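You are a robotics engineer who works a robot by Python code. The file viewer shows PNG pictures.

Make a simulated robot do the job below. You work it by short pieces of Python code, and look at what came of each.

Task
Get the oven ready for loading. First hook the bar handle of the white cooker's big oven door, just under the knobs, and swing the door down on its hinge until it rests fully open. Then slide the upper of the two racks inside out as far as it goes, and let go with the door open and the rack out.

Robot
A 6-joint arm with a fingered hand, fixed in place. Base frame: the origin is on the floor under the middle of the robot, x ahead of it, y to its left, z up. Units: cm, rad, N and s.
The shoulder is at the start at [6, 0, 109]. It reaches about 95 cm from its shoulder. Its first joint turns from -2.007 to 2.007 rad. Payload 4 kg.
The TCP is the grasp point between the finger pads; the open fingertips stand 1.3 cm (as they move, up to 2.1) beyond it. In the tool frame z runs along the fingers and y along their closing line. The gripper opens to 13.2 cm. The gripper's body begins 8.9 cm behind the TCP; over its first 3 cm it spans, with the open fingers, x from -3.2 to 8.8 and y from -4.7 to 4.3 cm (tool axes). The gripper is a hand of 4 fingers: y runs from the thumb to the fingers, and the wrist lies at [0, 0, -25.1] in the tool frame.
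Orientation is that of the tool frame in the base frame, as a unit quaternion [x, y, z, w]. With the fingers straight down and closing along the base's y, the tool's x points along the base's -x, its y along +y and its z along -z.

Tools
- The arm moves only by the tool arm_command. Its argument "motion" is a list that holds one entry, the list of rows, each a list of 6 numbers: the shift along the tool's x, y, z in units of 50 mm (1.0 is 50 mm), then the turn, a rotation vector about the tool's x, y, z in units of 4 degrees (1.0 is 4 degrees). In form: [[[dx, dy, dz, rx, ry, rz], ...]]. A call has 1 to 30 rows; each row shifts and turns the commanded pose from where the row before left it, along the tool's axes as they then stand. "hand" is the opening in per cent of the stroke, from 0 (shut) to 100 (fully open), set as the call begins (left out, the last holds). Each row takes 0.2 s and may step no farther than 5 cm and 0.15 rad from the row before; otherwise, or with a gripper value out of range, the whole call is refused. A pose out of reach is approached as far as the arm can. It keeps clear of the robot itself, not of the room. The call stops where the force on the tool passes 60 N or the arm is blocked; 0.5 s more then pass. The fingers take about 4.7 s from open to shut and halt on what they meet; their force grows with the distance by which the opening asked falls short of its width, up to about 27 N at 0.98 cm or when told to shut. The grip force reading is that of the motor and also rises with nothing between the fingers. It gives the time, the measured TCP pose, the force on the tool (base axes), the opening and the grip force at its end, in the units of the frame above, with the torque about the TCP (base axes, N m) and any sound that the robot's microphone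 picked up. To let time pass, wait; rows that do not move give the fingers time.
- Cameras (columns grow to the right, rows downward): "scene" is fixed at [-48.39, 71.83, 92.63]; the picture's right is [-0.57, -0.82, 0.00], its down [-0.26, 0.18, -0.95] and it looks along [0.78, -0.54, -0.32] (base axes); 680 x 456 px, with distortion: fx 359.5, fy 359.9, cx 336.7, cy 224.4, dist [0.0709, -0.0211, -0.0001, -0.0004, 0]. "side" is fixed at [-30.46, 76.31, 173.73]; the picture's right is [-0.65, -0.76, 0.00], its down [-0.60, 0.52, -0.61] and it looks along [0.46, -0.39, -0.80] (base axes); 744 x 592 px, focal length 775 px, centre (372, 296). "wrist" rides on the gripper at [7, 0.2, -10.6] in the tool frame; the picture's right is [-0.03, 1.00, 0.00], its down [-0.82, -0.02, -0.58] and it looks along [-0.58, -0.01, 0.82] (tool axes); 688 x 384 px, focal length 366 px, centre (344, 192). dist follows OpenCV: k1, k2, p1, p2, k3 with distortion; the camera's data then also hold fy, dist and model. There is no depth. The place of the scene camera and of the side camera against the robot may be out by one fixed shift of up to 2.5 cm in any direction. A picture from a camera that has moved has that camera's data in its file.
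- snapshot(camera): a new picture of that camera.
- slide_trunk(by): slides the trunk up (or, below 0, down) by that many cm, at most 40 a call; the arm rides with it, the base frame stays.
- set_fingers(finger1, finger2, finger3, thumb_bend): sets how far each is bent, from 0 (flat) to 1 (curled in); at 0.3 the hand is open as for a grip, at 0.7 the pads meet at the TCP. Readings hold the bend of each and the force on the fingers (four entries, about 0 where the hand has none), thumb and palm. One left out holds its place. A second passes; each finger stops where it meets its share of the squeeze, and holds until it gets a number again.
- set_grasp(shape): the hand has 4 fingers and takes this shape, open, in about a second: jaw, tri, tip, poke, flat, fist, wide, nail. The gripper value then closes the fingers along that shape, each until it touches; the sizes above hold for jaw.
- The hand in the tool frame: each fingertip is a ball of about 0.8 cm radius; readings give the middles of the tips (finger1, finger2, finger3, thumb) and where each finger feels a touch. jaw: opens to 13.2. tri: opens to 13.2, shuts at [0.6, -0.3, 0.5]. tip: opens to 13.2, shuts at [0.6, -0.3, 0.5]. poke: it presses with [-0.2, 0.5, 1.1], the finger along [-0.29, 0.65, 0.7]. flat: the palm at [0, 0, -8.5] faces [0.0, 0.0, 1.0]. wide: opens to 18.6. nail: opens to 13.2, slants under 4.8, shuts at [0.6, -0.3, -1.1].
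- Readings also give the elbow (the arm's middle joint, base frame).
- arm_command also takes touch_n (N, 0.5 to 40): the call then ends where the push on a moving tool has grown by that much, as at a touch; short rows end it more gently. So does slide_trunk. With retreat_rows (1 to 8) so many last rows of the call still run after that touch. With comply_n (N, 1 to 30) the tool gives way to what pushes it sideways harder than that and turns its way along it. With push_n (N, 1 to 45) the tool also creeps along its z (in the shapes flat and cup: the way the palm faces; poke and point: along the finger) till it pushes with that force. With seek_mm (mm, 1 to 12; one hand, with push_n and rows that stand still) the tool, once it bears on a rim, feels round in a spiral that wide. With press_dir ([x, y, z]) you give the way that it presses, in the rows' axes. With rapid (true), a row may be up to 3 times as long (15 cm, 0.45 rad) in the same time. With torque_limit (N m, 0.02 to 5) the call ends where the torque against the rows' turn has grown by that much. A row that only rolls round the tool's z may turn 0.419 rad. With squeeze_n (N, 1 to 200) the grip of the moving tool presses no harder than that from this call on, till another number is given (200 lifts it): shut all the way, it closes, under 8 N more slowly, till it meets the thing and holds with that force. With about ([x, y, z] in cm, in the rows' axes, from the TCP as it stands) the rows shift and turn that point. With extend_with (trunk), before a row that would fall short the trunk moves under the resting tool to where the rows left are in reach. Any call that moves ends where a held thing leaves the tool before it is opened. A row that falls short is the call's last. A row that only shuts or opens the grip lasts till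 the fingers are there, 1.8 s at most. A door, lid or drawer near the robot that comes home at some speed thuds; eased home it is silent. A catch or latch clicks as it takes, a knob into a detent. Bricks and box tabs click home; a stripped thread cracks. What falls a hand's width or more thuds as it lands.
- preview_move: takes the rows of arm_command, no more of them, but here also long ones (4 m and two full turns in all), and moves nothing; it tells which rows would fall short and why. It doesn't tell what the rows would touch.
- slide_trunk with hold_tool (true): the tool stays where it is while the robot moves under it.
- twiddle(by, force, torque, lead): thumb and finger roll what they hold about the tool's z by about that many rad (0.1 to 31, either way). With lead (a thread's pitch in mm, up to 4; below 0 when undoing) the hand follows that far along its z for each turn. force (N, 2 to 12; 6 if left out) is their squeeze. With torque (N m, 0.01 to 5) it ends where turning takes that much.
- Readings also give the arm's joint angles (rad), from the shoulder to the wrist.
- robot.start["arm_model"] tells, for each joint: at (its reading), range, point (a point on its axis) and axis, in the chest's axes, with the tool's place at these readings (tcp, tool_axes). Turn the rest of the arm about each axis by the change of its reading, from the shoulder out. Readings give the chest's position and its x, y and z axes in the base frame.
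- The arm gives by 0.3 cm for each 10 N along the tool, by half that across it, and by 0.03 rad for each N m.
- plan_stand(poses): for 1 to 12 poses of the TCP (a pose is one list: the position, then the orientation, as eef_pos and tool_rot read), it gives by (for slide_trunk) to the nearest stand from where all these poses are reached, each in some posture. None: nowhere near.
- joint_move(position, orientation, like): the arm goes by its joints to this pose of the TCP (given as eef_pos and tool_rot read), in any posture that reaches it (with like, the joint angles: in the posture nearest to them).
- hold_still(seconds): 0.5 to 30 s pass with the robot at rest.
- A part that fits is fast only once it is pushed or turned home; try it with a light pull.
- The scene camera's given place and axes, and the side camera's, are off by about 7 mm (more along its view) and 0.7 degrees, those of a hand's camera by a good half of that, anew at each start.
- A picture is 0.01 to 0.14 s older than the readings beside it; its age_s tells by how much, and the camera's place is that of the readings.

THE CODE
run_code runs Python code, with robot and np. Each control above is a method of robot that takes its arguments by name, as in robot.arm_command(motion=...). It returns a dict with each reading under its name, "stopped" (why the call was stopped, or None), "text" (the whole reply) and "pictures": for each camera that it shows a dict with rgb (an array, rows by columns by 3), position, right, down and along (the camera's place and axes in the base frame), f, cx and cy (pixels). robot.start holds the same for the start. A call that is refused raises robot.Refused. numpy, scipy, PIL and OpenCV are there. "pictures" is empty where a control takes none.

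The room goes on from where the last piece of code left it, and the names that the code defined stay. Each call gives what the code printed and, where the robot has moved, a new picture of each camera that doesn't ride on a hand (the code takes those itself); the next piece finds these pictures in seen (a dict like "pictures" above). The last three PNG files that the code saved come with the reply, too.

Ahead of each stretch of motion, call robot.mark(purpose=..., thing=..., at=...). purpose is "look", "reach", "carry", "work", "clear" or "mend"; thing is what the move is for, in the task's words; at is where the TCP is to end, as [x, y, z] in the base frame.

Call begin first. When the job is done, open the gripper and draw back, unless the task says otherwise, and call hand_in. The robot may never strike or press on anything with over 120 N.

Request:
begin()

```text
The code runs in /workdir/runs/start0.
t: 0.0
eef_pos: [40.41, 26.5, 97.62]
tool_rot: [0.0, 1.0, 0.0, 0.0]
ft_force: [0.0, 0.0, -0.8]
wrist_torque: [0.01, 0.0, 0.0]
gripper_width: 13.18
grasp_force: 0.0
shape: jaw
bend: [0.3, 0.3, 0.3, 0.3]
finger forces: [0.0, 0.0, 0.0, 0.1, 0.0, 0.0]
fingertips: [[1.83, 7.37, 0.51], [-1.82, 7.39, 0.52], [-1.76, -7.33, 0.38], [1.78, -7.46, 0.5]]
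joint angles: [-0.654, 0.456, 0.0, 1.95, 0.0, 0.737, -0.916]
elbow: [22.41, 12.3, 142.31]
trunk travel left (down, up): [-79.7, 19.3]
chest position: [0.06, -0.0, 109.01]
chest axes: [[1.0, 0.0, 0.0], [0.0, 1.0, 0.0], [0.0, 0.0, 1.0]]
at 0 s; pictures: scene, side
```

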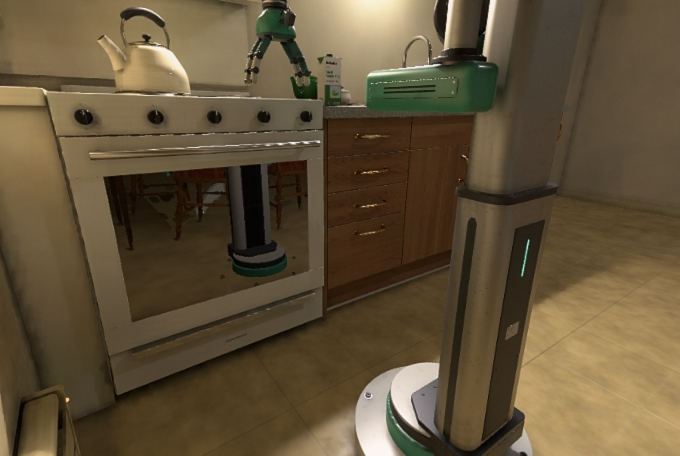

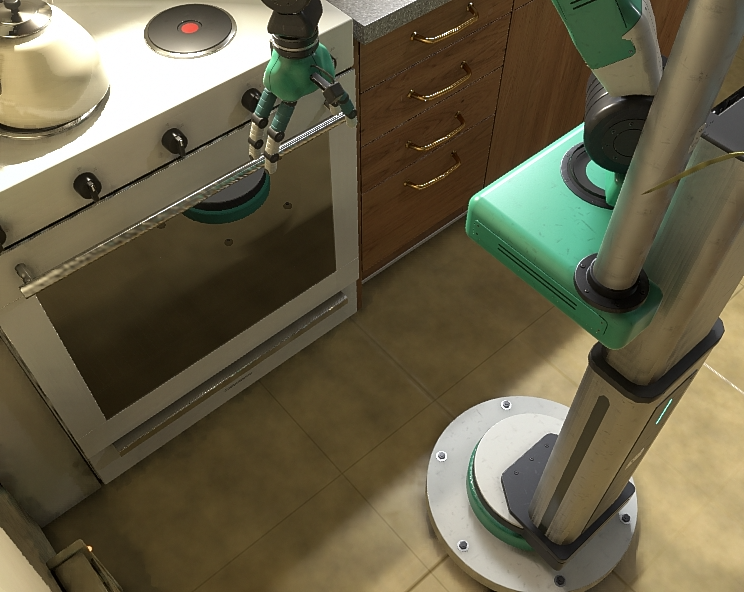

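```python
import numpy as np, cv2, json
from PIL import Image
s=robot.start
for k,v in s.items():
    if k!='pictures': print(k, v)
for c,p in s['pictures'].items():
    print(c,{k:v for k,v in p.items() if k!='rgb'})
w=robot.snapshot(camera='wrist')
print(w.keys())
pw=w['pictures']['wrist']
print({k:v for k,v in pw.items() if k!='rgb'})
Image.fromarray(pw['rgb']).resize((1376,768),Image.LANCZOS).save('w0.png')
for c in ['scene','side']:
    im=Image.fromarray(s['pictures'][c]['rgb']); im.resize((im.width*2,im.height*2),Image.LANCZOS).save(c+'0.png')
```

```text
stopped None
text t: 0.0
eef_pos: [40.41, 26.5, 97.62]
tool_rot: [0.0, 1.0, 0.0, 0.0]
ft_force: [0.0, 0.0, -0.8]
wrist_torque: [0.01, 0.0, 0.0]
gripper_width: 13.18
grasp_force: 0.0
shape: jaw
bend: [0.3, 0.3, 0.3, 0.3]
finger forces: [0.0, 0.0, 0.0, 0.1, 0.0, 0.0]
fingertips: [[1.83, 7.37, 0.51], [-1.82, 7.39, 0.52], [-1.76, -7.33, 0.38], [1.78, -7.46, 0.5]]
joint angles: [-0.654, 0.456, 0.0, 1.95, 0.0, 0.737, -0.916]
elbow: [22.41, 12.3, 142.31]
trunk travel left (down, up): [-79.7, 19.3]
chest position: [0.06, -0.0, 109.01]
chest axes: [[1.0, 0.0, 0.0], [0.0, 1.0, 0.0], [0.0, 0.0, 1.0]]
t 0.0
eef_pos [40.41, 26.5, 97.62]
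tool_rot [0.0, 1.0, 0.0, 0.0]
ft_force [0.0, 0.0, -0.8]
wrist_torque [0.01, 0.0, 0.0]
gripper_width 13.18
grasp_force 0.0
shape jaw
bend [0.3, 0.3, 0.3, 0.3]
finger forces [0.0, 0.0, 0.0, 0.1, 0.0, 0.0]
fingertips [[1.83, 7.37, 0.51], [-1.82, 7.39, 0.52], [-1.76, -7.33, 0.38], [1.78, -7.46, 0.5]]
joint angles [-0.654, 0.456, 0.0, 1.95, 0.0, 0.737, -0.916]
elbow [22.41, 12.3, 142.31]
trunk travel left (down, up) [-79.7, 19.3]
chest position [0.06, -0.0, 109.01]
chest axes [[1.0, 0.0, 0.0], [0.0, 1.0, 0.0], [0.0, 0.0, 1.0]]
arm_model {'at': [-0.65415, 0.45571, 0.0, 1.94988, 0.0, 0.73618, -0.91665], 'range': [[-1.95477, 1.95477], [-0.31416, 2.70526], [0.0, 0.0], [0.03491, 2.56563], [-2.86234, 2.86234], [-2.00713, 2.00713], [-3.00197, 3.00197]], 'point': [[6.0, 0.0, -10.0], [6.0, 0.0, 0.0], [10.08, 3.13, 10.5], [22.27, 12.48, 33.37], [29.58, 18.08, 28.75], [40.46, 26.42, 13.62], [40.46, 26.42, 6.62]], 'axis': [[0.0, 0.0, -1.0], [-0.6085, 0.7936, 0.0], [0.0, 0.0, 0.0], [-0.6085, 0.7936, 0.0], [0.5328, 0.4085, -0.7411], [-0.6085, 0.7936, 0.0], [0.0, -0.0001, -1.0]], 'slides': [False, False, False, False, False, False, False], 'tcp': [40.46, 26.42, -11.51], 'tool_axes': [[-1.0, -0.0001, 0.0], [-0.0001, 1.0, -0.0001], [0.0, -0.0001, -1.0]]}
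scene {'position': array([-48.39,  71.83,  92.63]), 'right': array([-0.574 , -0.8188,  0.    ]), 'down': array([-0.2632,  0.1845, -0.9469]), 'along': array([ 0.7754, -0.5435, -0.3215]), 'f': 359.5, 'cx': 336.7, 'cy': 224.4, 'fy': 359.9, 'dist': array([ 0.0709, -0.0211, -0.0001, -0.0004,  0.    ]), 'model': 'radial', 'age_s': 0.103}
wrist {'position': array([ 33.41,  26.6 , 108.14]), 'right': array([ 2.600e-02,  9.997e-01, -2.000e-04]), 'down': array([ 0.8158, -0.021 ,  0.578 ]), 'along': array([ 0.5777, -0.0152, -0.816 ]), 'f': 365.7, 'cx': 344.0, 'cy': 192.0, 'age_s': 0.088}
side {'position': array([-30.46,  76.31, 173.73]), 'right': array([-0.6504, -0.7596,  0.    ]), 'down': array([-0.6045,  0.5175, -0.6056]), 'along': array([ 0.46  , -0.3939, -0.7958]), 'f': 775.1, 'cx': 372.0, 'cy': 296.0, 'age_s': 0.089}
dict_keys(['stopped', 'text', 'taken', 'pictures'])
{'position': array([ 33.41,  26.6 , 108.14]), 'right': array([ 2.600e-02,  9.997e-01, -2.000e-04]), 'down': array([ 0.8158, -0.021 ,  0.578 ]), 'along': array([ 0.5777, -0.0152, -0.816 ]), 'f': 365.7, 'cx': 344.0, 'cy': 192.0, 'age_s': 0.088}
at 0 s; pictures: w0.png, scene0.png, side0.png
```

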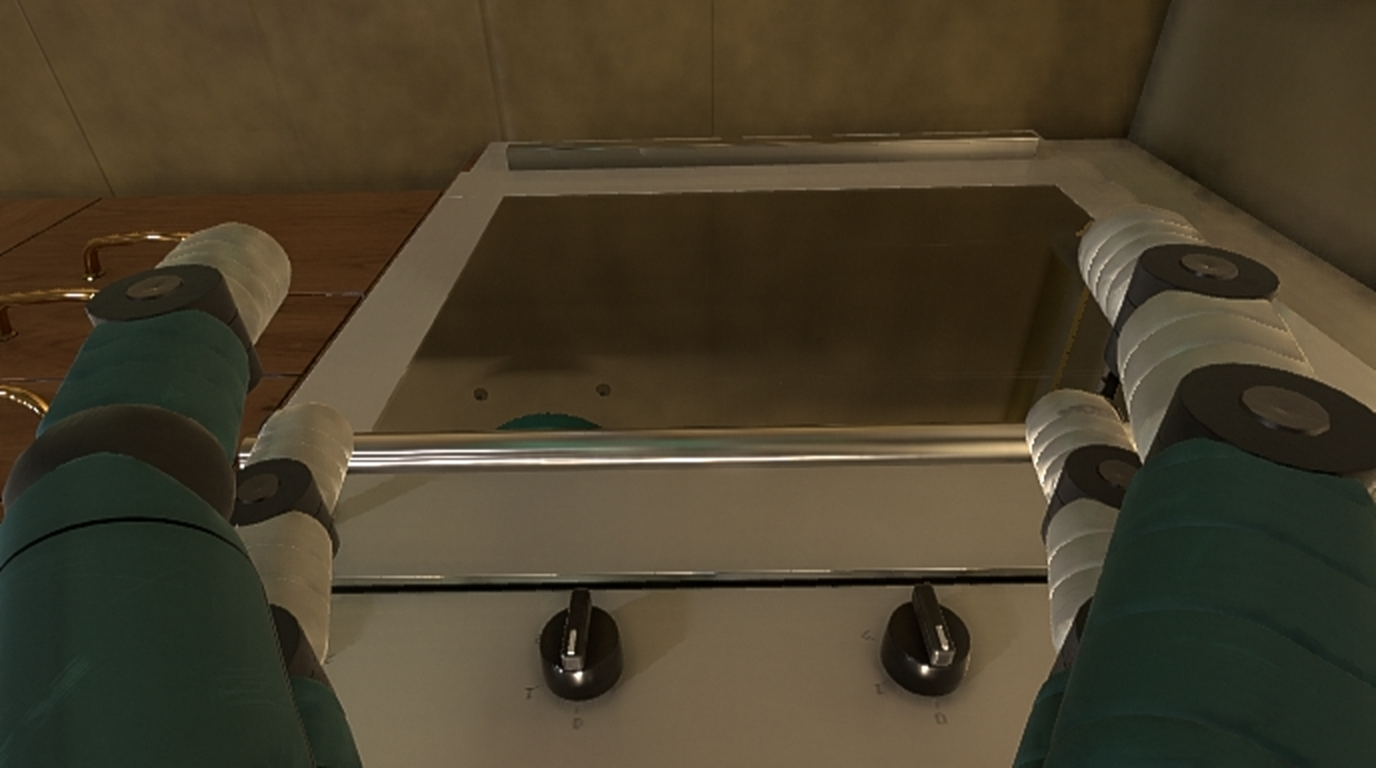

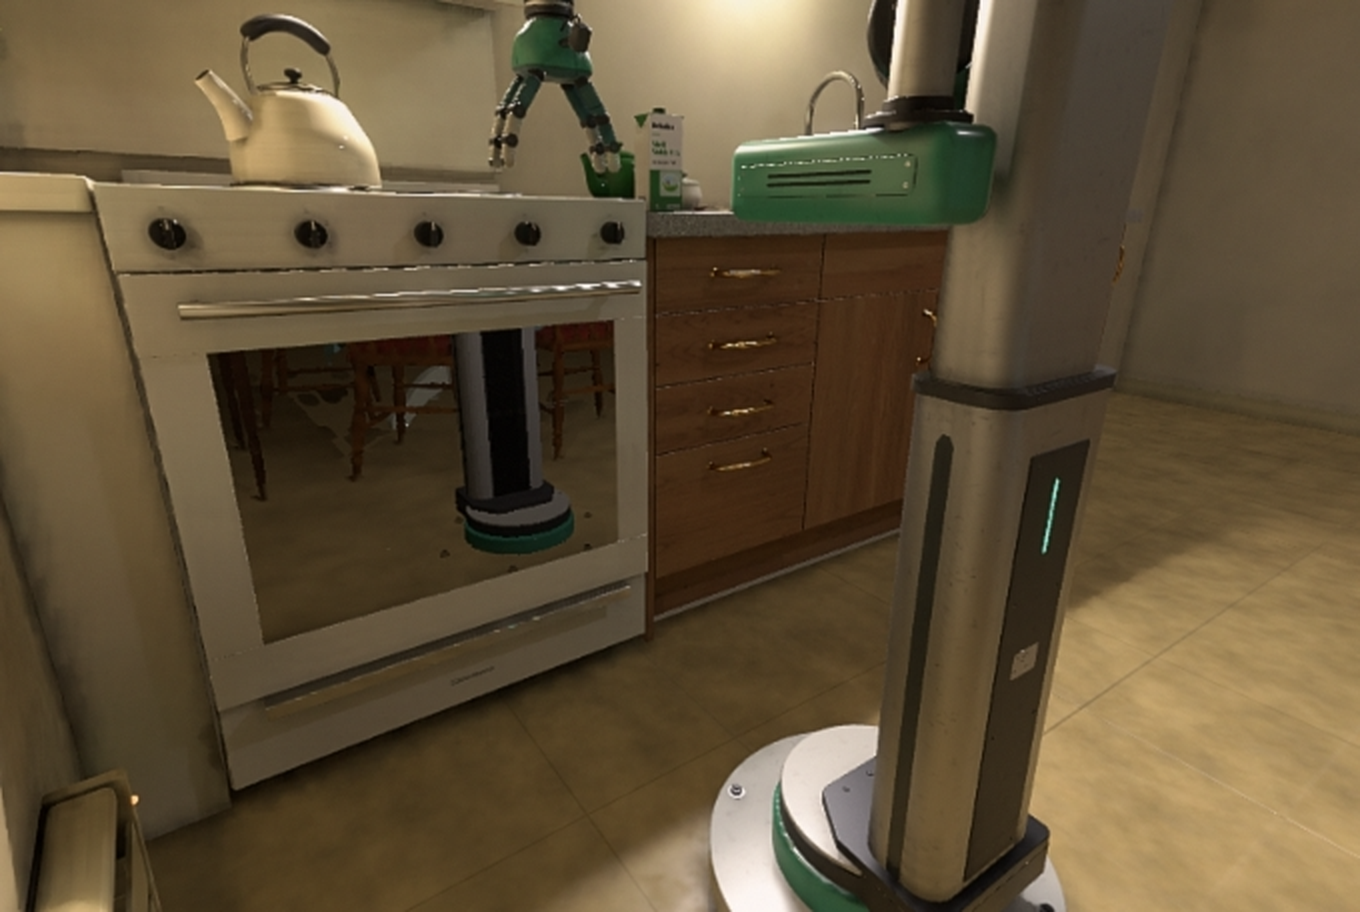

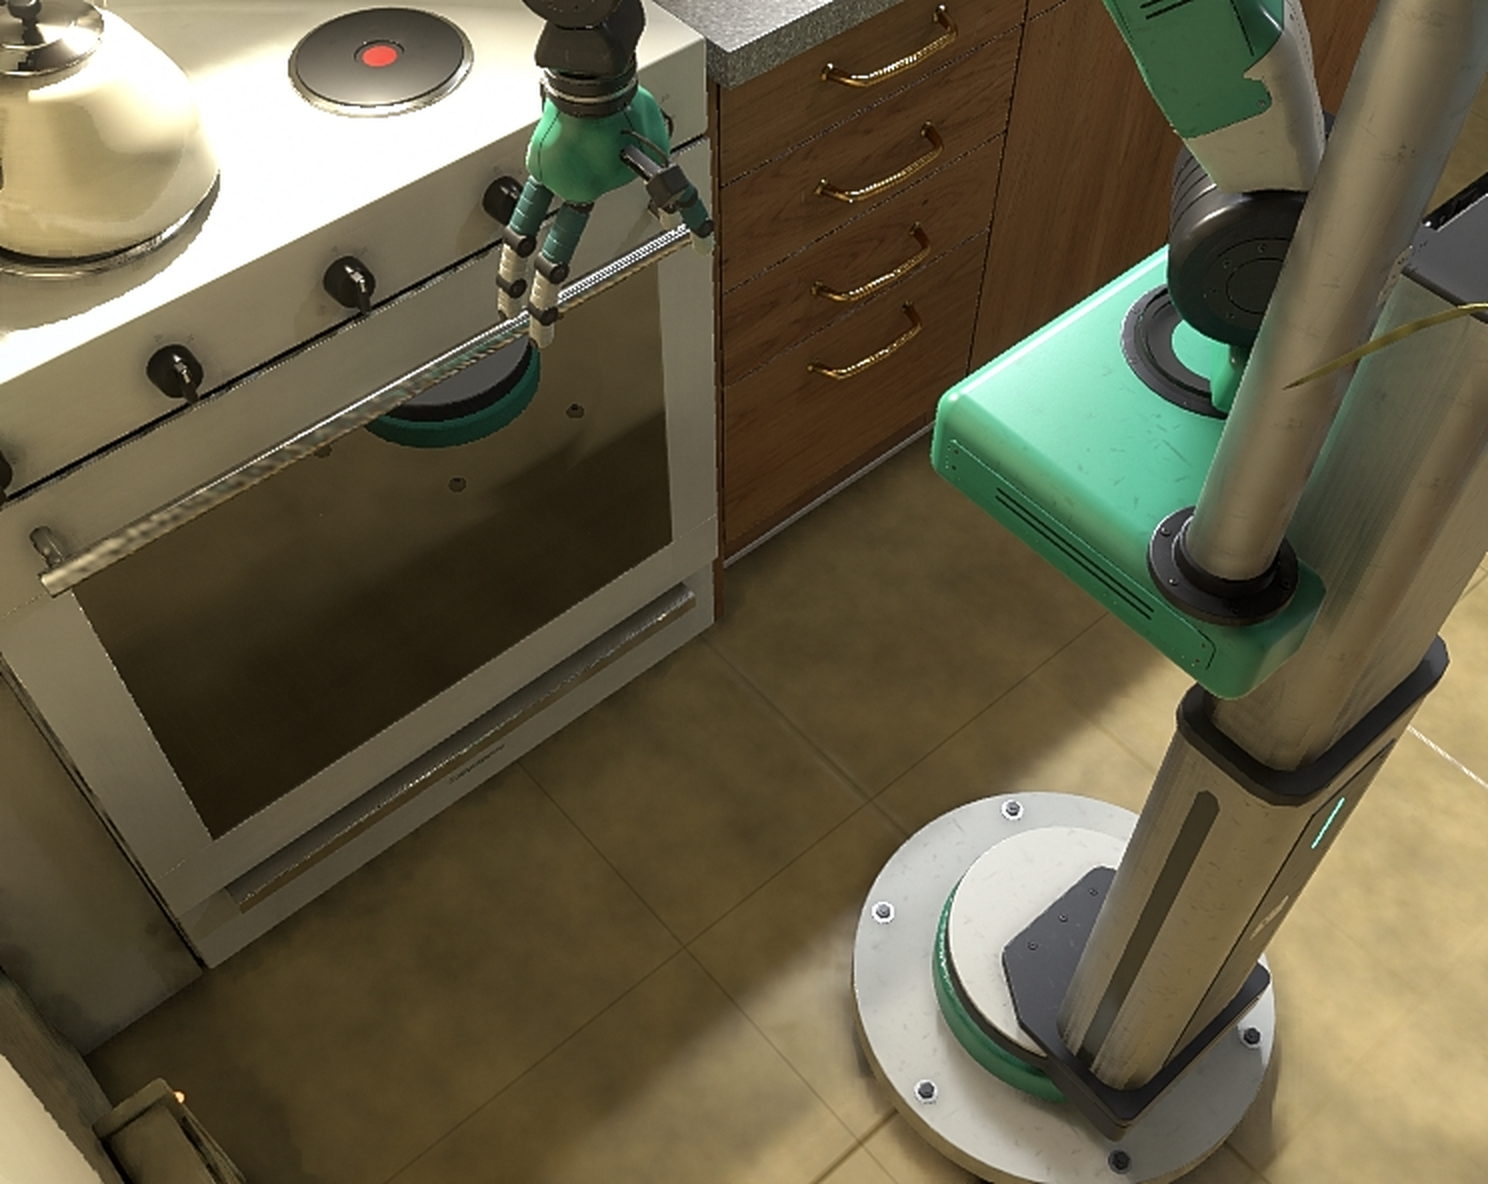

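```python
P0={'scene':s['pictures']['scene'],'side':s['pictures']['side'],'wrist':pw}
def ray(p,uv):
    u,v=uv
    if 'dist' in p:
        K=np.array([[p['f'],0,p['cx']],[0,p['fy'],p['cy']],[0,0,1]])
        x,y=cv2.undistortPoints(np.array([[[u,v]]],float),K,np.array(p['dist']))[0,0]
    else:
        x=(u-p['cx'])/p['f']; y=(v-p['cy'])/p['f']
    d=x*np.array(p['right'])+y*np.array(p['down'])+np.array(p['along'])
    return np.array(p['position']),d/np.linalg.norm(d)
def proj(p,X):
    X=np.atleast_2d(X)-np.array(p['position'])
    x=X@np.array(p['right']);y=X@np.array(p['down']);z=X@np.array(p['along'])
    x=x/z;y=y/z
    if 'dist' in p:
        k1,k2,p1,p2,k3=p['dist'];r2=x*x+y*y
        k=1+k1*r2+k2*r2**2+k3*r2**3
        x,y=x*k+2*p1*x*y+p2*(r2+2*x*x), y*k+p1*(r2+2*y*y)+2*p2*x*y
    return np.c_[x*p['f']+p['cx'],y*p.get('fy',p['f'])+p['cy']]
def tri(obs):
    A=np.zeros((3,3));b=np.zeros(3);R=[]
    for p,uv in obs:
        o,d=ray(p,uv);M=np.eye(3)-np.outer(d,d);A+=M;b+=M@o;R.append((o,M))
    X=np.linalg.solve(A,b)
    return X.round(2),[round(float(np.linalg.norm(M@(X-o))),2) for o,M in R]
def hit(p,uv,ax,val):
    o,d=ray(p,uv);return (o+d*(val-o[ax])/d[ax]).round(2)
def crop(p,box,sc,name,gain=1.0,step=10,gamma=1.0):
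    x0,y0,x1,y1=box
    a=p['rgb'][y0:y1,x0:x1].astype(float)
    a=np.clip(255*(a*gain/255)**gamma,0,255).astype(np.uint8)
    a=cv2.resize(a,None,fx=sc,fy=sc,interpolation=cv2.INTER_CUBIC)
    for x in range((x0//step+1)*step,x1,step):
        X=int((x-x0+0.5)*sc);cv2.line(a,(X,0),(X,6),(255,0,0),1);cv2.putText(a,str(x),(X-12,18),0,0.35,(255,60,60),1)
    for y in range((y0//step+1)*step,y1,step):
        Y=int((y-y0+0.5)*sc);cv2.line(a,(0,Y),(6,Y),(255,0,0),1);cv2.putText(a,str(y),(8,Y+4),0,0.35,(255,60,60),1)
    if name: Image.fromarray(a).save(name)
    return a
def h(u,v): return (u/2-0.25,v/2-0.25)
sc_,sd_,wr_=P0['scene'],P0['side'],P0['wrist']
print('handle L end',tri([(sc_,h(181,312)),(sd_,h(48,586))]))
print('handle R end',tri([(sc_,h(640,287)),(wr_,h(242,455))]))
print('win BL',tri([(sc_,h(264,644)),(sd_,h(213,840)),(wr_,h(1057,185))]))
print('win BR',tri([(sc_,h(618,543)),(sd_,h(672,543)),(wr_,h(503,197))]))
print('win TL',tri([(sc_,h(207,353)),(sd_,h(70,585))]))
print('cooker BL',tri([(sc_,h(233,790)),(sd_,h(210,967))]))
print('cooker BR',tri([(sc_,h(645,632)),(sd_,h(714,622))]))
print('door BL',tri([(sc_,h(220,712)),(sd_,h(178,915))]))
print('knob2',tri([(sc_,h(311,233)),(sd_,h(176,372)),(wr_,h(927,645))]))
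print('knob3',tri([(sc_,h(429,234)),(sd_,h(350,283)),(wr_,h(580,648))]))
print('door TR',tri([(sc_,h(646,260)),(sd_,h(708,138))]))
print('top R',tri([(sc_,h(645,202)),(sd_,h(705,40))]))
print('tip',tri([(sc_,h(508,163)),(sd_,h(543,338))]))
crop(sd_,(0,220,130,330),9,'a.png')
crop(sc_,(40,110,340,190),5,'b.png')
crop(sc_,(90,260,340,410),5,'c.png',gain=1.8)
```

```text
handle L end (array([59.13, 69.36, 79.59]), [0.44, 0.44])
handle R end (array([57.85,  3.61, 79.36]), [0.73, 0.73])
win BL (array([63.88, 67.47, 29.54]), [0.45, 0.72, 1.03])
win BR (array([63.89,  6.01, 29.06]), [0.58, 0.75, 1.29])
win TL (array([63.67, 67.54, 73.68]), [0.45, 0.45])
cooker BL (array([65.07, 74.97,  6.53]), [0.1, 0.1])
cooker BR (array([65.98, -0.78,  4.98]), [0.06, 0.06])
door BL (array([64.33, 74.62, 20.98]), [0.26, 0.26])
knob2 (array([73.7 , 47.7 , 82.78]), [6.17, 4.56, 7.63])
knob3 (array([67.92, 30.55, 85.86]), [5.52, 5.72, 10.56])
door TR (array([65.29, -1.41, 82.93]), [0.22, 0.22])
top R (array([66.1 , -1.93, 92.75]), [0.19, 0.19])
tip (array([40.43, 34.23, 96.99]), [0.19, 0.19])
at 0 s; pictures: a.png, b.png, c.png
```

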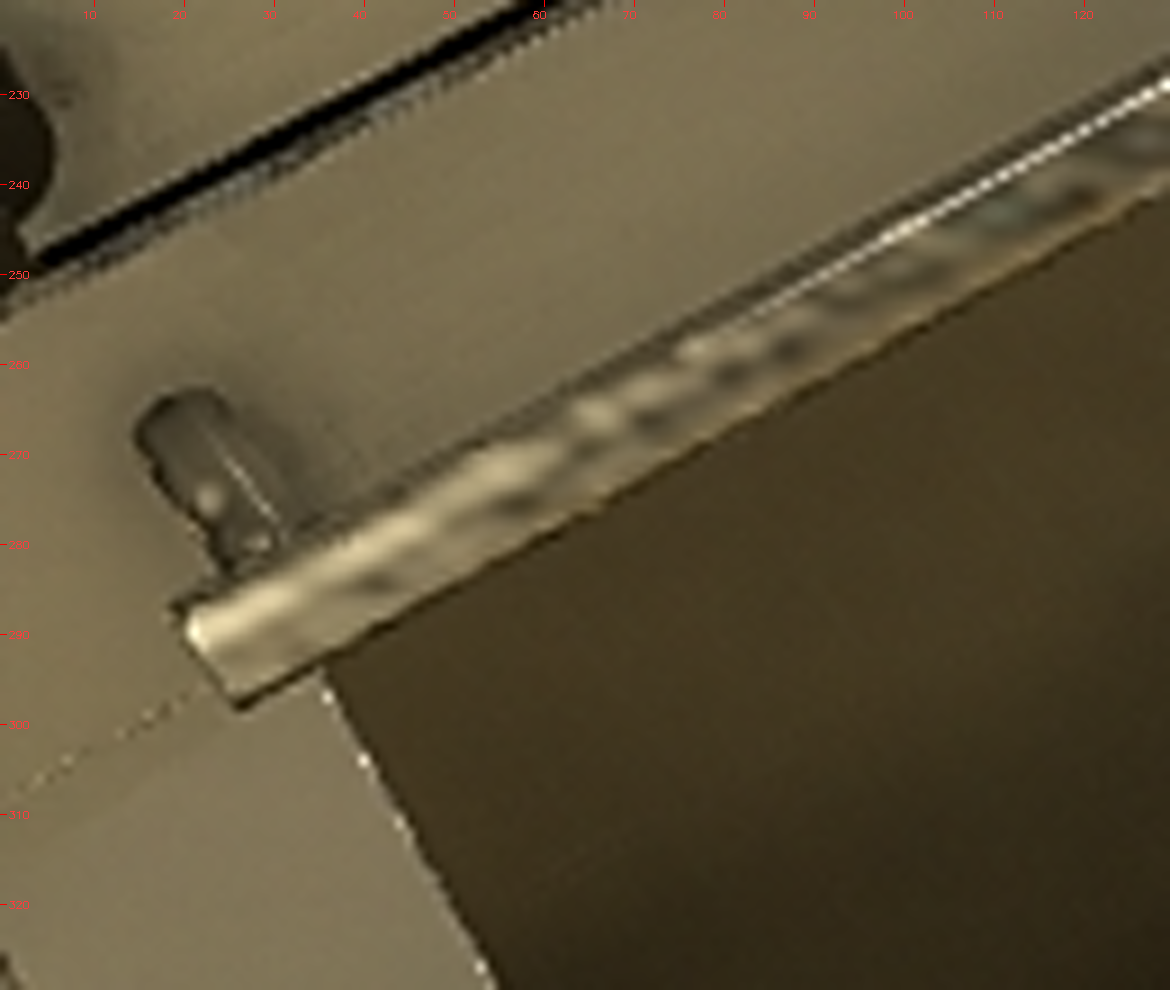

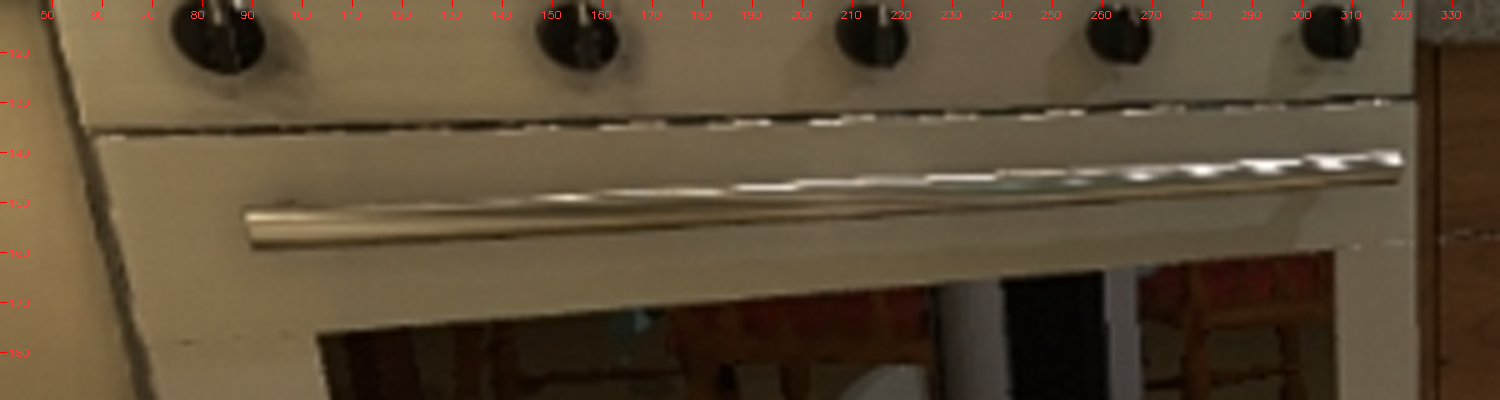

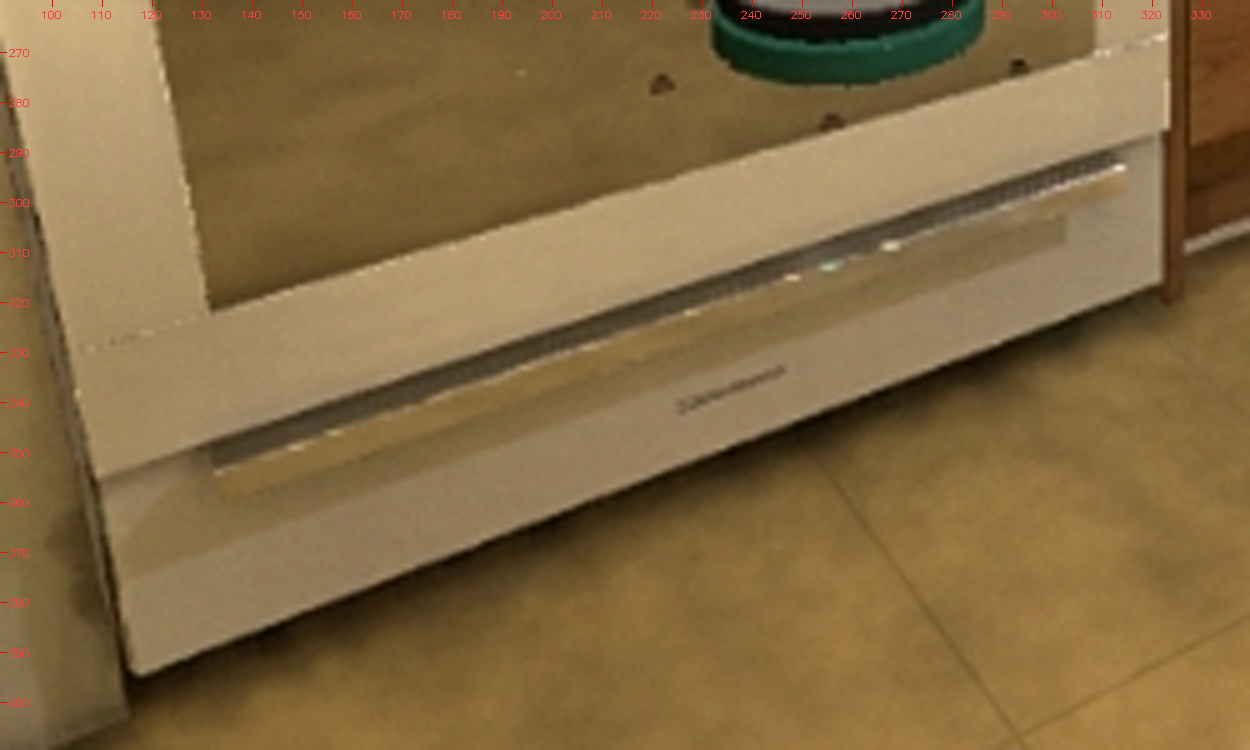

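```python
crop(sc_,(230,0,330,100),10,'a.png',gain=1.3)
crop(sd_,(230,20,370,190),7,'b.png',gain=1.2)
crop(sc_,(350,0,520,130),7,'c.png',gain=1.3)
```

```text
at 0 s; pictures: a.png, b.png, c.png
```

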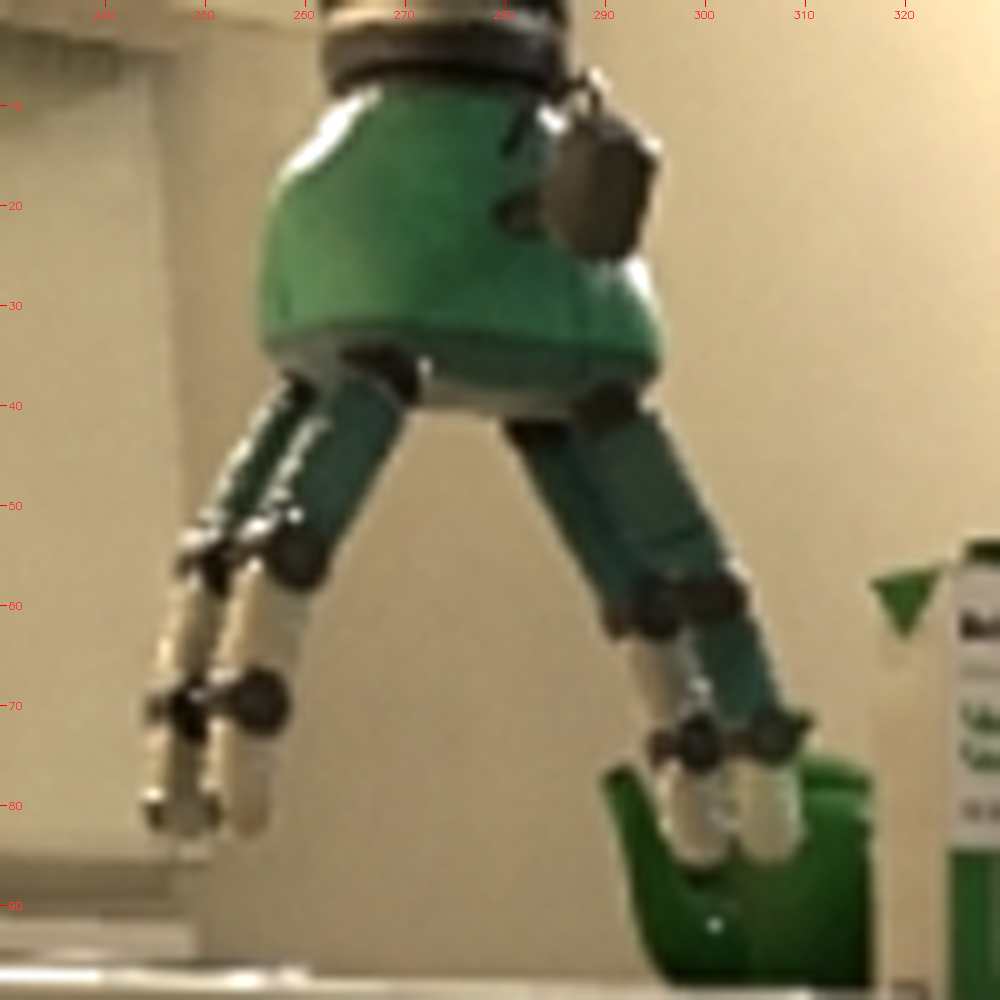

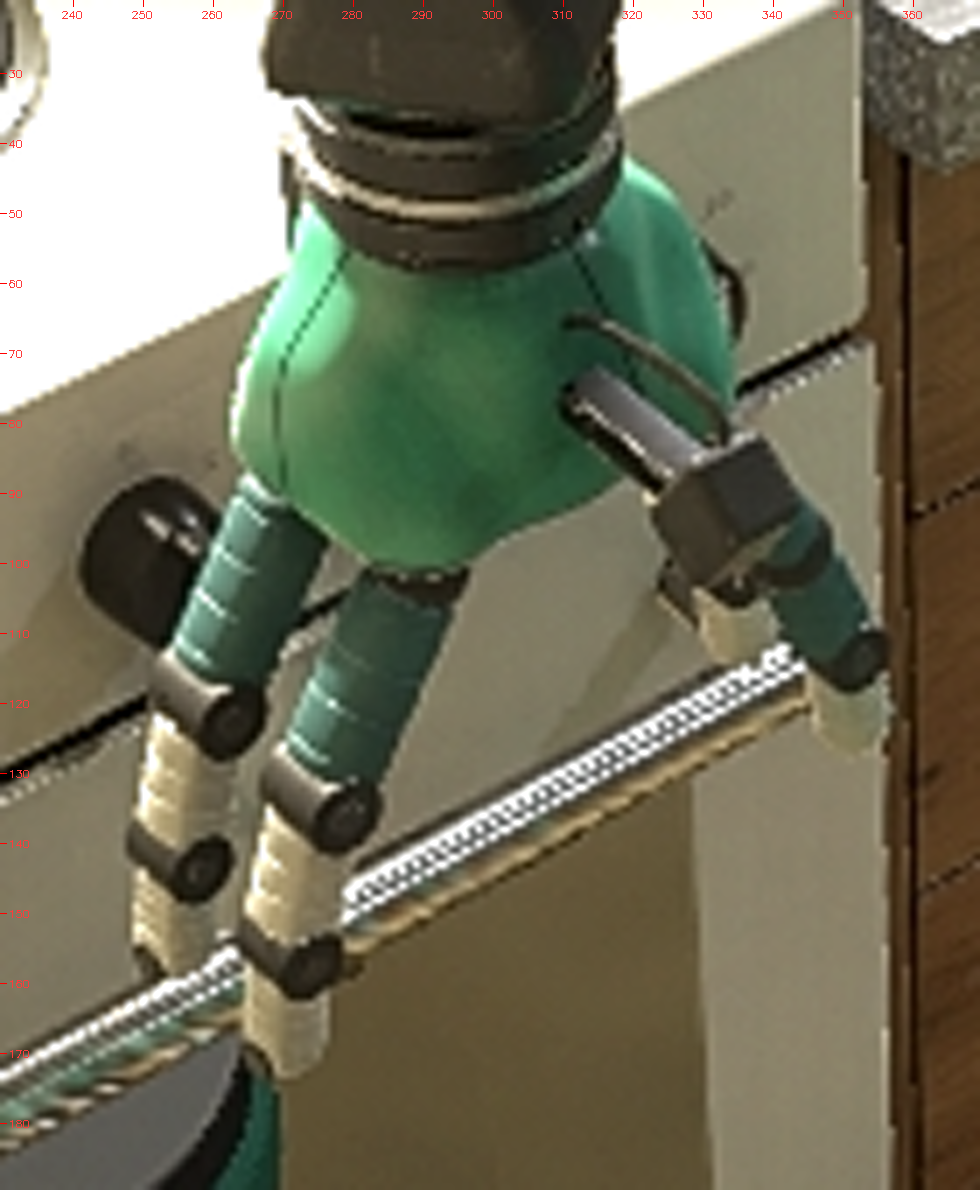

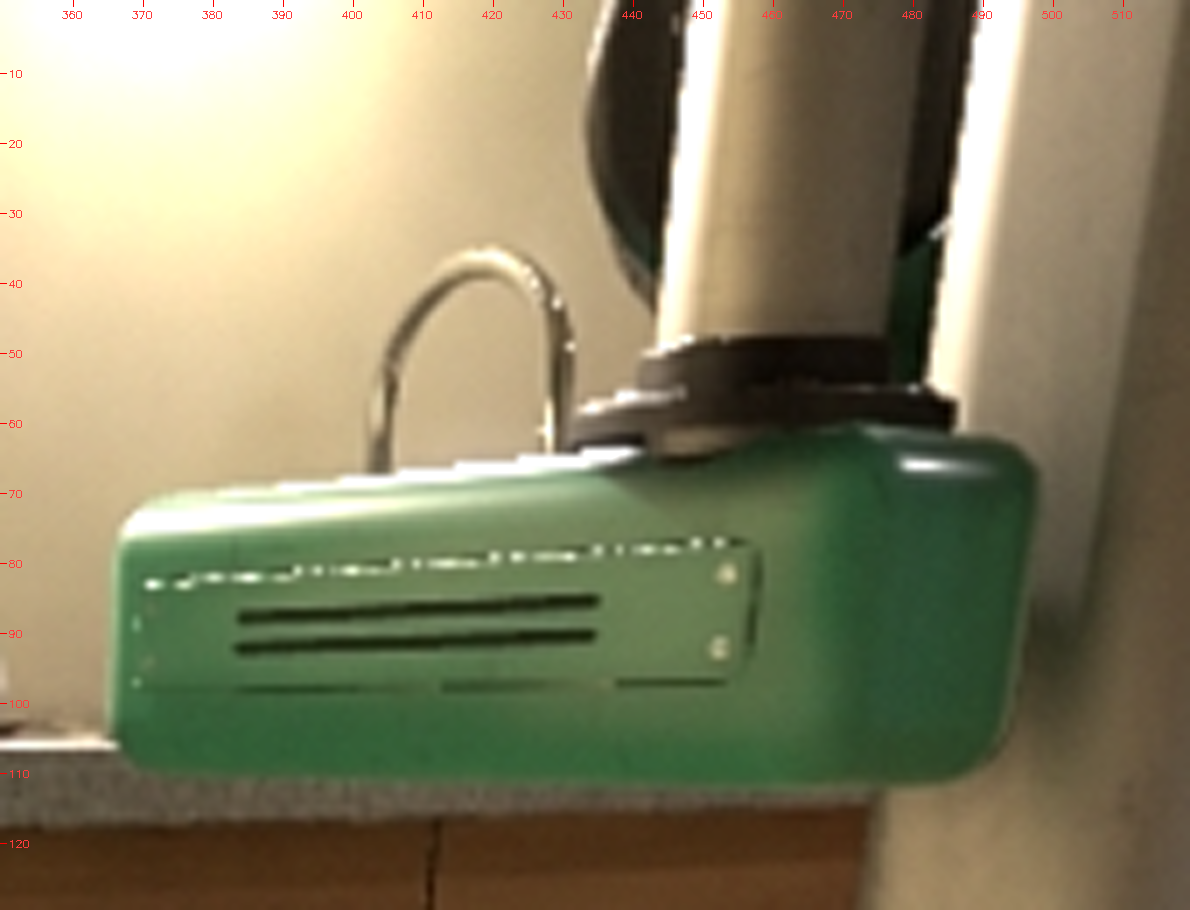

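```python
from scipy.optimize import least_squares
from scipy.spatial.transform import Rotation as Rot
def adj(p,d):
    R=Rot.from_rotvec(d[3:6]).as_matrix();q=dict(p)
    q['position']=np.array(p['position'])+d[:3]
    for k in ['right','down','along']: q[k]=R@np.array(p[k])
    return q
tcp0=np.array(s['eef_pos']);R0=Rot.from_quat(s['tool_rot']).as_matrix()
tips0=tcp0+np.array(s['fingertips'])@R0.T
names=dict(xf=64,yc=37,yaw=0,ww=30.7,wb=29.4,wt=73.7,hw=33,hn=5,hz=79.4,dw=38,db=21,dt=83,kn=1,kz=88,ks=16,br=19,bz=2,ba=0,pw=31,cb=5.5,cn=-1.5)
keys=list(names)
def model(v):
    m=dict(zip(keys,v));c,sn=np.cos(m['yaw']),np.sin(m['yaw'])
    def C(n,y,z): return np.array([m['xf']-n*c-y*sn,m['yc']-n*sn+y*c,z])
    def B(a): a=np.radians(a)+m['ba'];return np.array([m['br']*np.cos(a),m['br']*np.sin(a),m['bz']])
    O=[(C(m['hn'],m['hw'],m['hz']),[(0,(89.3,155.5)),(1,(22.2,292.6))]),
       (C(m['hn'],-m['hw'],m['hz']),[(0,(319.6,143)),(2,h(240,456))]),
       (C(0,m['pw'],m['hz']),[(1,(20.3,267.8))]),
       (C(0,m['ww'],m['wb']),[(0,(131.6,321.8)),(1,h(213,840)),(2,h(1057,185))]),
       (C(0,-m['ww'],m['wb']),[(0,(308.6,270.8)),(1,h(672,543)),(2,h(503,197))]),
       (C(0,m['ww'],m['wt']),[(0,(103,176.3))]),
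       (C(0,-m['ww'],m['wt']),[(0,(306.6,159.6))]),
       (C(0,m['dw'],m['db']),[(0,(109.4,355.4)),(1,h(178,915))]),
       (C(0,-m['dw'],m['db']),[(0,(323.3,285))]),
       (C(0,m['dw'],m['dt']),[(0,(58.5,137))]),
       (C(0,-m['dw'],m['dt']),[(0,(323,129.8)),(1,(354,68.5))]),
       (C(m['cn'],m['dw'],m['cb']),[(0,(116.5,395)),(1,h(210,967))]),
       (C(m['cn'],-m['dw'],m['cb']),[(0,(322,316)),(1,h(714,622))]),
       (C(m['kn'],m['ks'],m['kz']),[(0,(155.3,116.3)),(1,h(175,371))]),
       (C(m['kn'],0,m['kz']),[(0,(214,116.5)),(1,h(349,282)),(2,h(926,648))]),
       (C(m['kn'],-m['ks'],m['kz']),[(0,(263.5,116.4)),(1,h(506,200)),(2,h(581,652))]),
       (tips0[0],[(0,(253.7,80.4)),(1,(270.7,167.5)),(2,h(1137,262))]),
       (tips0[1],[(0,(247,80.8)),(2,h(1074,435))]),
       (tips0[2],[(0,(299.3,83)),(2,h(306,447))]),
       (tips0[3],[(0,(306.3,82.4)),(1,(351,121.7)),(2,h(234,278))]),
       (B(0),[(1,h(1012,808))]),(B(60),[(1,h(883,912)),(0,h(737,791))]),(B(120),[(1,h(926,1090))]),(B(180),[(1,h(1120,1161))]),(B(240),[(1,h(1251,1036))]),
      ]
    return O
cams=[sc_,sd_,wr_]
def res(x):
    sh=x[18:21]
    cs=[adj(cams[0],x[0:6]+np.r_[sh,0,0,0]),adj(cams[1],x[6:12]+np.r_[sh,0,0,0]),adj(cams[2],x[12:18])]
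    r=[]
    for X,ob in model(x[21:]):
        near=np.linalg.norm(X-tcp0)<12
        for i,uv in ob: r+=list((proj(cs[i],X)[0]-uv)/(4 if (near and i==2) else 0.6))
    for i,k in enumerate([1,1,0.55]):
        r+=list(x[6*i:6*i+3]/(0.8*k if i<2 else 0.25));r+=list(x[6*i+3:6*i+6]/(0.008*k))
    r+=list(sh/1.2)
    return np.array(r)
f=least_squares(res,np.r_[np.zeros(21),list(names.values())],loss='soft_l1')
cov=np.linalg.pinv(f.jac.T@f.jac);sd=np.sqrt(np.diag(cov))
print(f.x[:18].reshape(3,6).round(3),f.x[18:21].round(2))
for k,v,e in zip(keys,f.x[21:],sd[21:]): print(k,round(v,3),'+-',round(e,3))
print(res(f.x).round(1))
DS=f.x[0:6]+np.r_[f.x[18:21],0,0,0];DD=f.x[6:12]+np.r_[f.x[18:21],0,0,0];DW=f.x[12:18]
SC,SD,WR=adj(sc_,DS),adj(sd_,DD),adj(wr_,DW)
print('shelf screws',tri([(SC,(371,86.7)),(SD,h(954,451))]),tri([(SC,(453.5,81.5)),(SD,h(1203,643))]))
print('shelf front corner',tri([(SC,(368,73)),(SD,h(948,402))]))
print('pole',tri([(SC,(459,56)),(SD,h(1222,563))]))
print('heater lamp',tri([(SC,h(134,800)),(SD,h(179,1097))]))
print('wall corner',tri([(SC,h(150,838)),(SD,h(86,1056))]),hit(SD,h(86,1056),2,0),hit(WR,h(1129,139),2,0),hit(WR,h(1170,0),2,0))
for nm,a,b in [('pip',(259.5,55),(278.5,135.5)),('dip',(255.5,70),(274,157.5))]:
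    X=tri([(SC,a),(SD,b)])[0];print(nm,(X-tcp0)@R0)
for nm,a in [('f1 base',(267.5,37)),('f1 pip',(258.5,55)),('f1 dip',(254.5,70)),('th base',(290.5,40)),('th pip',(300.5,59)),('th dip',(305.8,73))]:
    print(nm,(hit(SC,a,0,tcp0[0]-1.8)-tcp0)@R0)
```

```text
[[-1.267e+00  4.270e-01 -2.880e-01 -6.000e-03 -6.000e-03  3.000e-03]
 [ 2.910e-01 -9.480e-01  2.800e-02  4.000e-03  3.000e-03  1.000e-03]
 [-3.500e-02 -6.100e-02 -1.090e-01  1.100e-02  8.000e-03  3.000e-03]] [-1.39 -0.59 -0.61]
xf 62.118 +- 0.33
yc 36.819 +- 0.124
yaw -0.001 +- 0.004
ww 30.514 +- 0.175
wb 29.558 +- 0.409
wt 73.233 +- 0.203
hw 32.443 +- 0.245
hn 5.167 +- 0.256
hz 79.494 +- 0.218
dw 37.459 +- 0.231
db 20.913 +- 0.469
dt 83.477 +- 0.17
kn -0.209 +- 0.285
kz 87.779 +- 0.166
ks 15.618 +- 0.131
br 21.645 +- 0.112
bz 4.206 +- 0.582
ba -0.542 +- 0.005
pw 30.2 +- 0.198
cb 5.621 +- 0.674
cn -1.363 +- 0.277
[-1.1 -1.  -1.8  3.2 -3.  -1.  12.1 -0.7 -0.5 -1.4  0.1 -0.4  0.2  0.5
 -0.5 -1.4  0.1 -1.   0.4 -0.6  0.6 -0.1 -1.2  0.4 -1.2 -0.3 -0.9 -0.3
 -0.7  1.7  0.4  0.1 -1.1 -0.2 -1.9 -1.2 -0.1  2.1  1.4 -0.4  0.6 -0.2
  0.3 -0.3 -0.4  0.4  2.3  2.6  1.8 -0.7  1.8  1.9  1.4 -0.7 -0.7  0.2
  1.1  1.3  2.   0.4 -0.5  3.4 -0.1 -0.1 -1.5 -0.   0.2 -1.2  1.3  0.4
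  0.3 -0.8  0.2 -0.3 -0.1  0.3  0.2  0.6 -0.1 -0.1 -0.4  0.1  0.1  0.1
 -0.2 -0.9  0.4  1.3 -0.4  0.1  0.1 -0.4  0.2 -0.3 -1.6  0.5 -0.4 -0.8
 -0.7  0.4  0.4 -1.2  0.   0.5  0.3  0.1 -0.1 -0.2 -0.4  2.6  1.9  0.8
 -1.2 -0.5 -0.5]
shelf screws (array([12.97, 18.21, 95.3 ]), [0.05, 0.05]) (array([-8.15, 17.88, 95.27]), [0.03, 0.03])
shelf front corner (array([14.79, 17.52, 98.12]), [0.05, 0.05])
pole (array([-6.43, 15.26, 99.38]), [0.18, 0.18])
heater lamp (array([42.46, 83.16, 25.35]), [0.0, 0.0])
wall corner (array([65.61, 87.81,  1.5 ]), [2.45, 2.45]) [66.31 90.39  0.  ] [66.57 91.66  0.  ] [48.35 91.24  0.  ]
pip [ 2.68  5.79 -5.01]
dip [ 2.66  7.01 -1.72]
f1 base [ 1.8   3.01 -9.14]
f1 pip [ 1.8   5.64 -5.1 ]
f1 dip [ 1.8   6.94 -1.78]
th base [ 1.8  -3.18 -9.09]
th pip [ 1.8  -5.86 -5.04]
th dip [ 1.8  -7.33 -1.85]
at 0 s; pictures: none, as the robot has not moved
```

```python
def Rtool(pitch,yaw,sgn=1):
    # z forward (+x) pitched down, then yawed about the closing axis; sgn=1: tool y up (x along +y); sgn=-1: tool y down
    p=np.radians(pitch)
    z=np.array([np.cos(p),0,-np.sin(p)]);y=sgn*np.array([np.sin(p),0,np.cos(p)]);x=np.cross(y,z)
    return Rot.from_rotvec(np.radians(yaw)*y*sgn).as_matrix()@np.c_[x,y,z]
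def pose(p,R): return [float(v) for v in list(p)+list(Rot.from_matrix(R).as_quat())]
R=Rtool(0,30);r=robot.plan_stand(poses=[pose(np.array([7.5,60,15])+3*R[:,2],R)]);print(r)
for yb in [50,56,62]:
  for yaw in [0,15,30,40,50]:
    R=Rtool(5,yaw);p=np.array([7.5,yb,15])+3*R[:,2];wq=p-25.1*R[:,2]
    r=robot.plan_stand(poses=[pose(p,R)])
    print(yb,yaw,wq.round(1),round(np.arctan2(wq[1],wq[0]-6),3),r['text'][:200])
```

```text
{'stopped': None, 'text': 'by: None', 'by': None, 'pictures': {}}
50 0 [-14.5  50.   16.9] 1.96 by: None
50 15 [-13.8  44.3  16.9] 1.991 by: None
50 30 [-11.6  39.   16.7] 1.994 by: None
50 40 [-9.4 35.8 16.5] 1.976 by: None
50 50 [-6.7 33.1 16.2] 1.936 by: None
56 0 [-14.5  56.   16.9] 1.922 by: None
56 15 [-13.8  50.3  16.9] 1.945 by: None
56 30 [-11.6  45.   16.7] 1.943 by: None
56 40 [-9.4 41.8 16.5] 1.923 by: None
56 50 [-6.7 39.1 16.2] 1.884 by: -60.0
62 0 [-14.5  62.   16.9] 1.89 by: None
62 15 [-13.8  56.3  16.9] 1.909 by: None
62 30 [-11.6  51.   16.7] 1.903 by: None
62 40 [-9.4 47.8 16.5] 1.882 by: -70.0
62 50 [-6.7 45.1 16.2] 1.844 by: -70.0
at 0 s; pictures: scene, side
```

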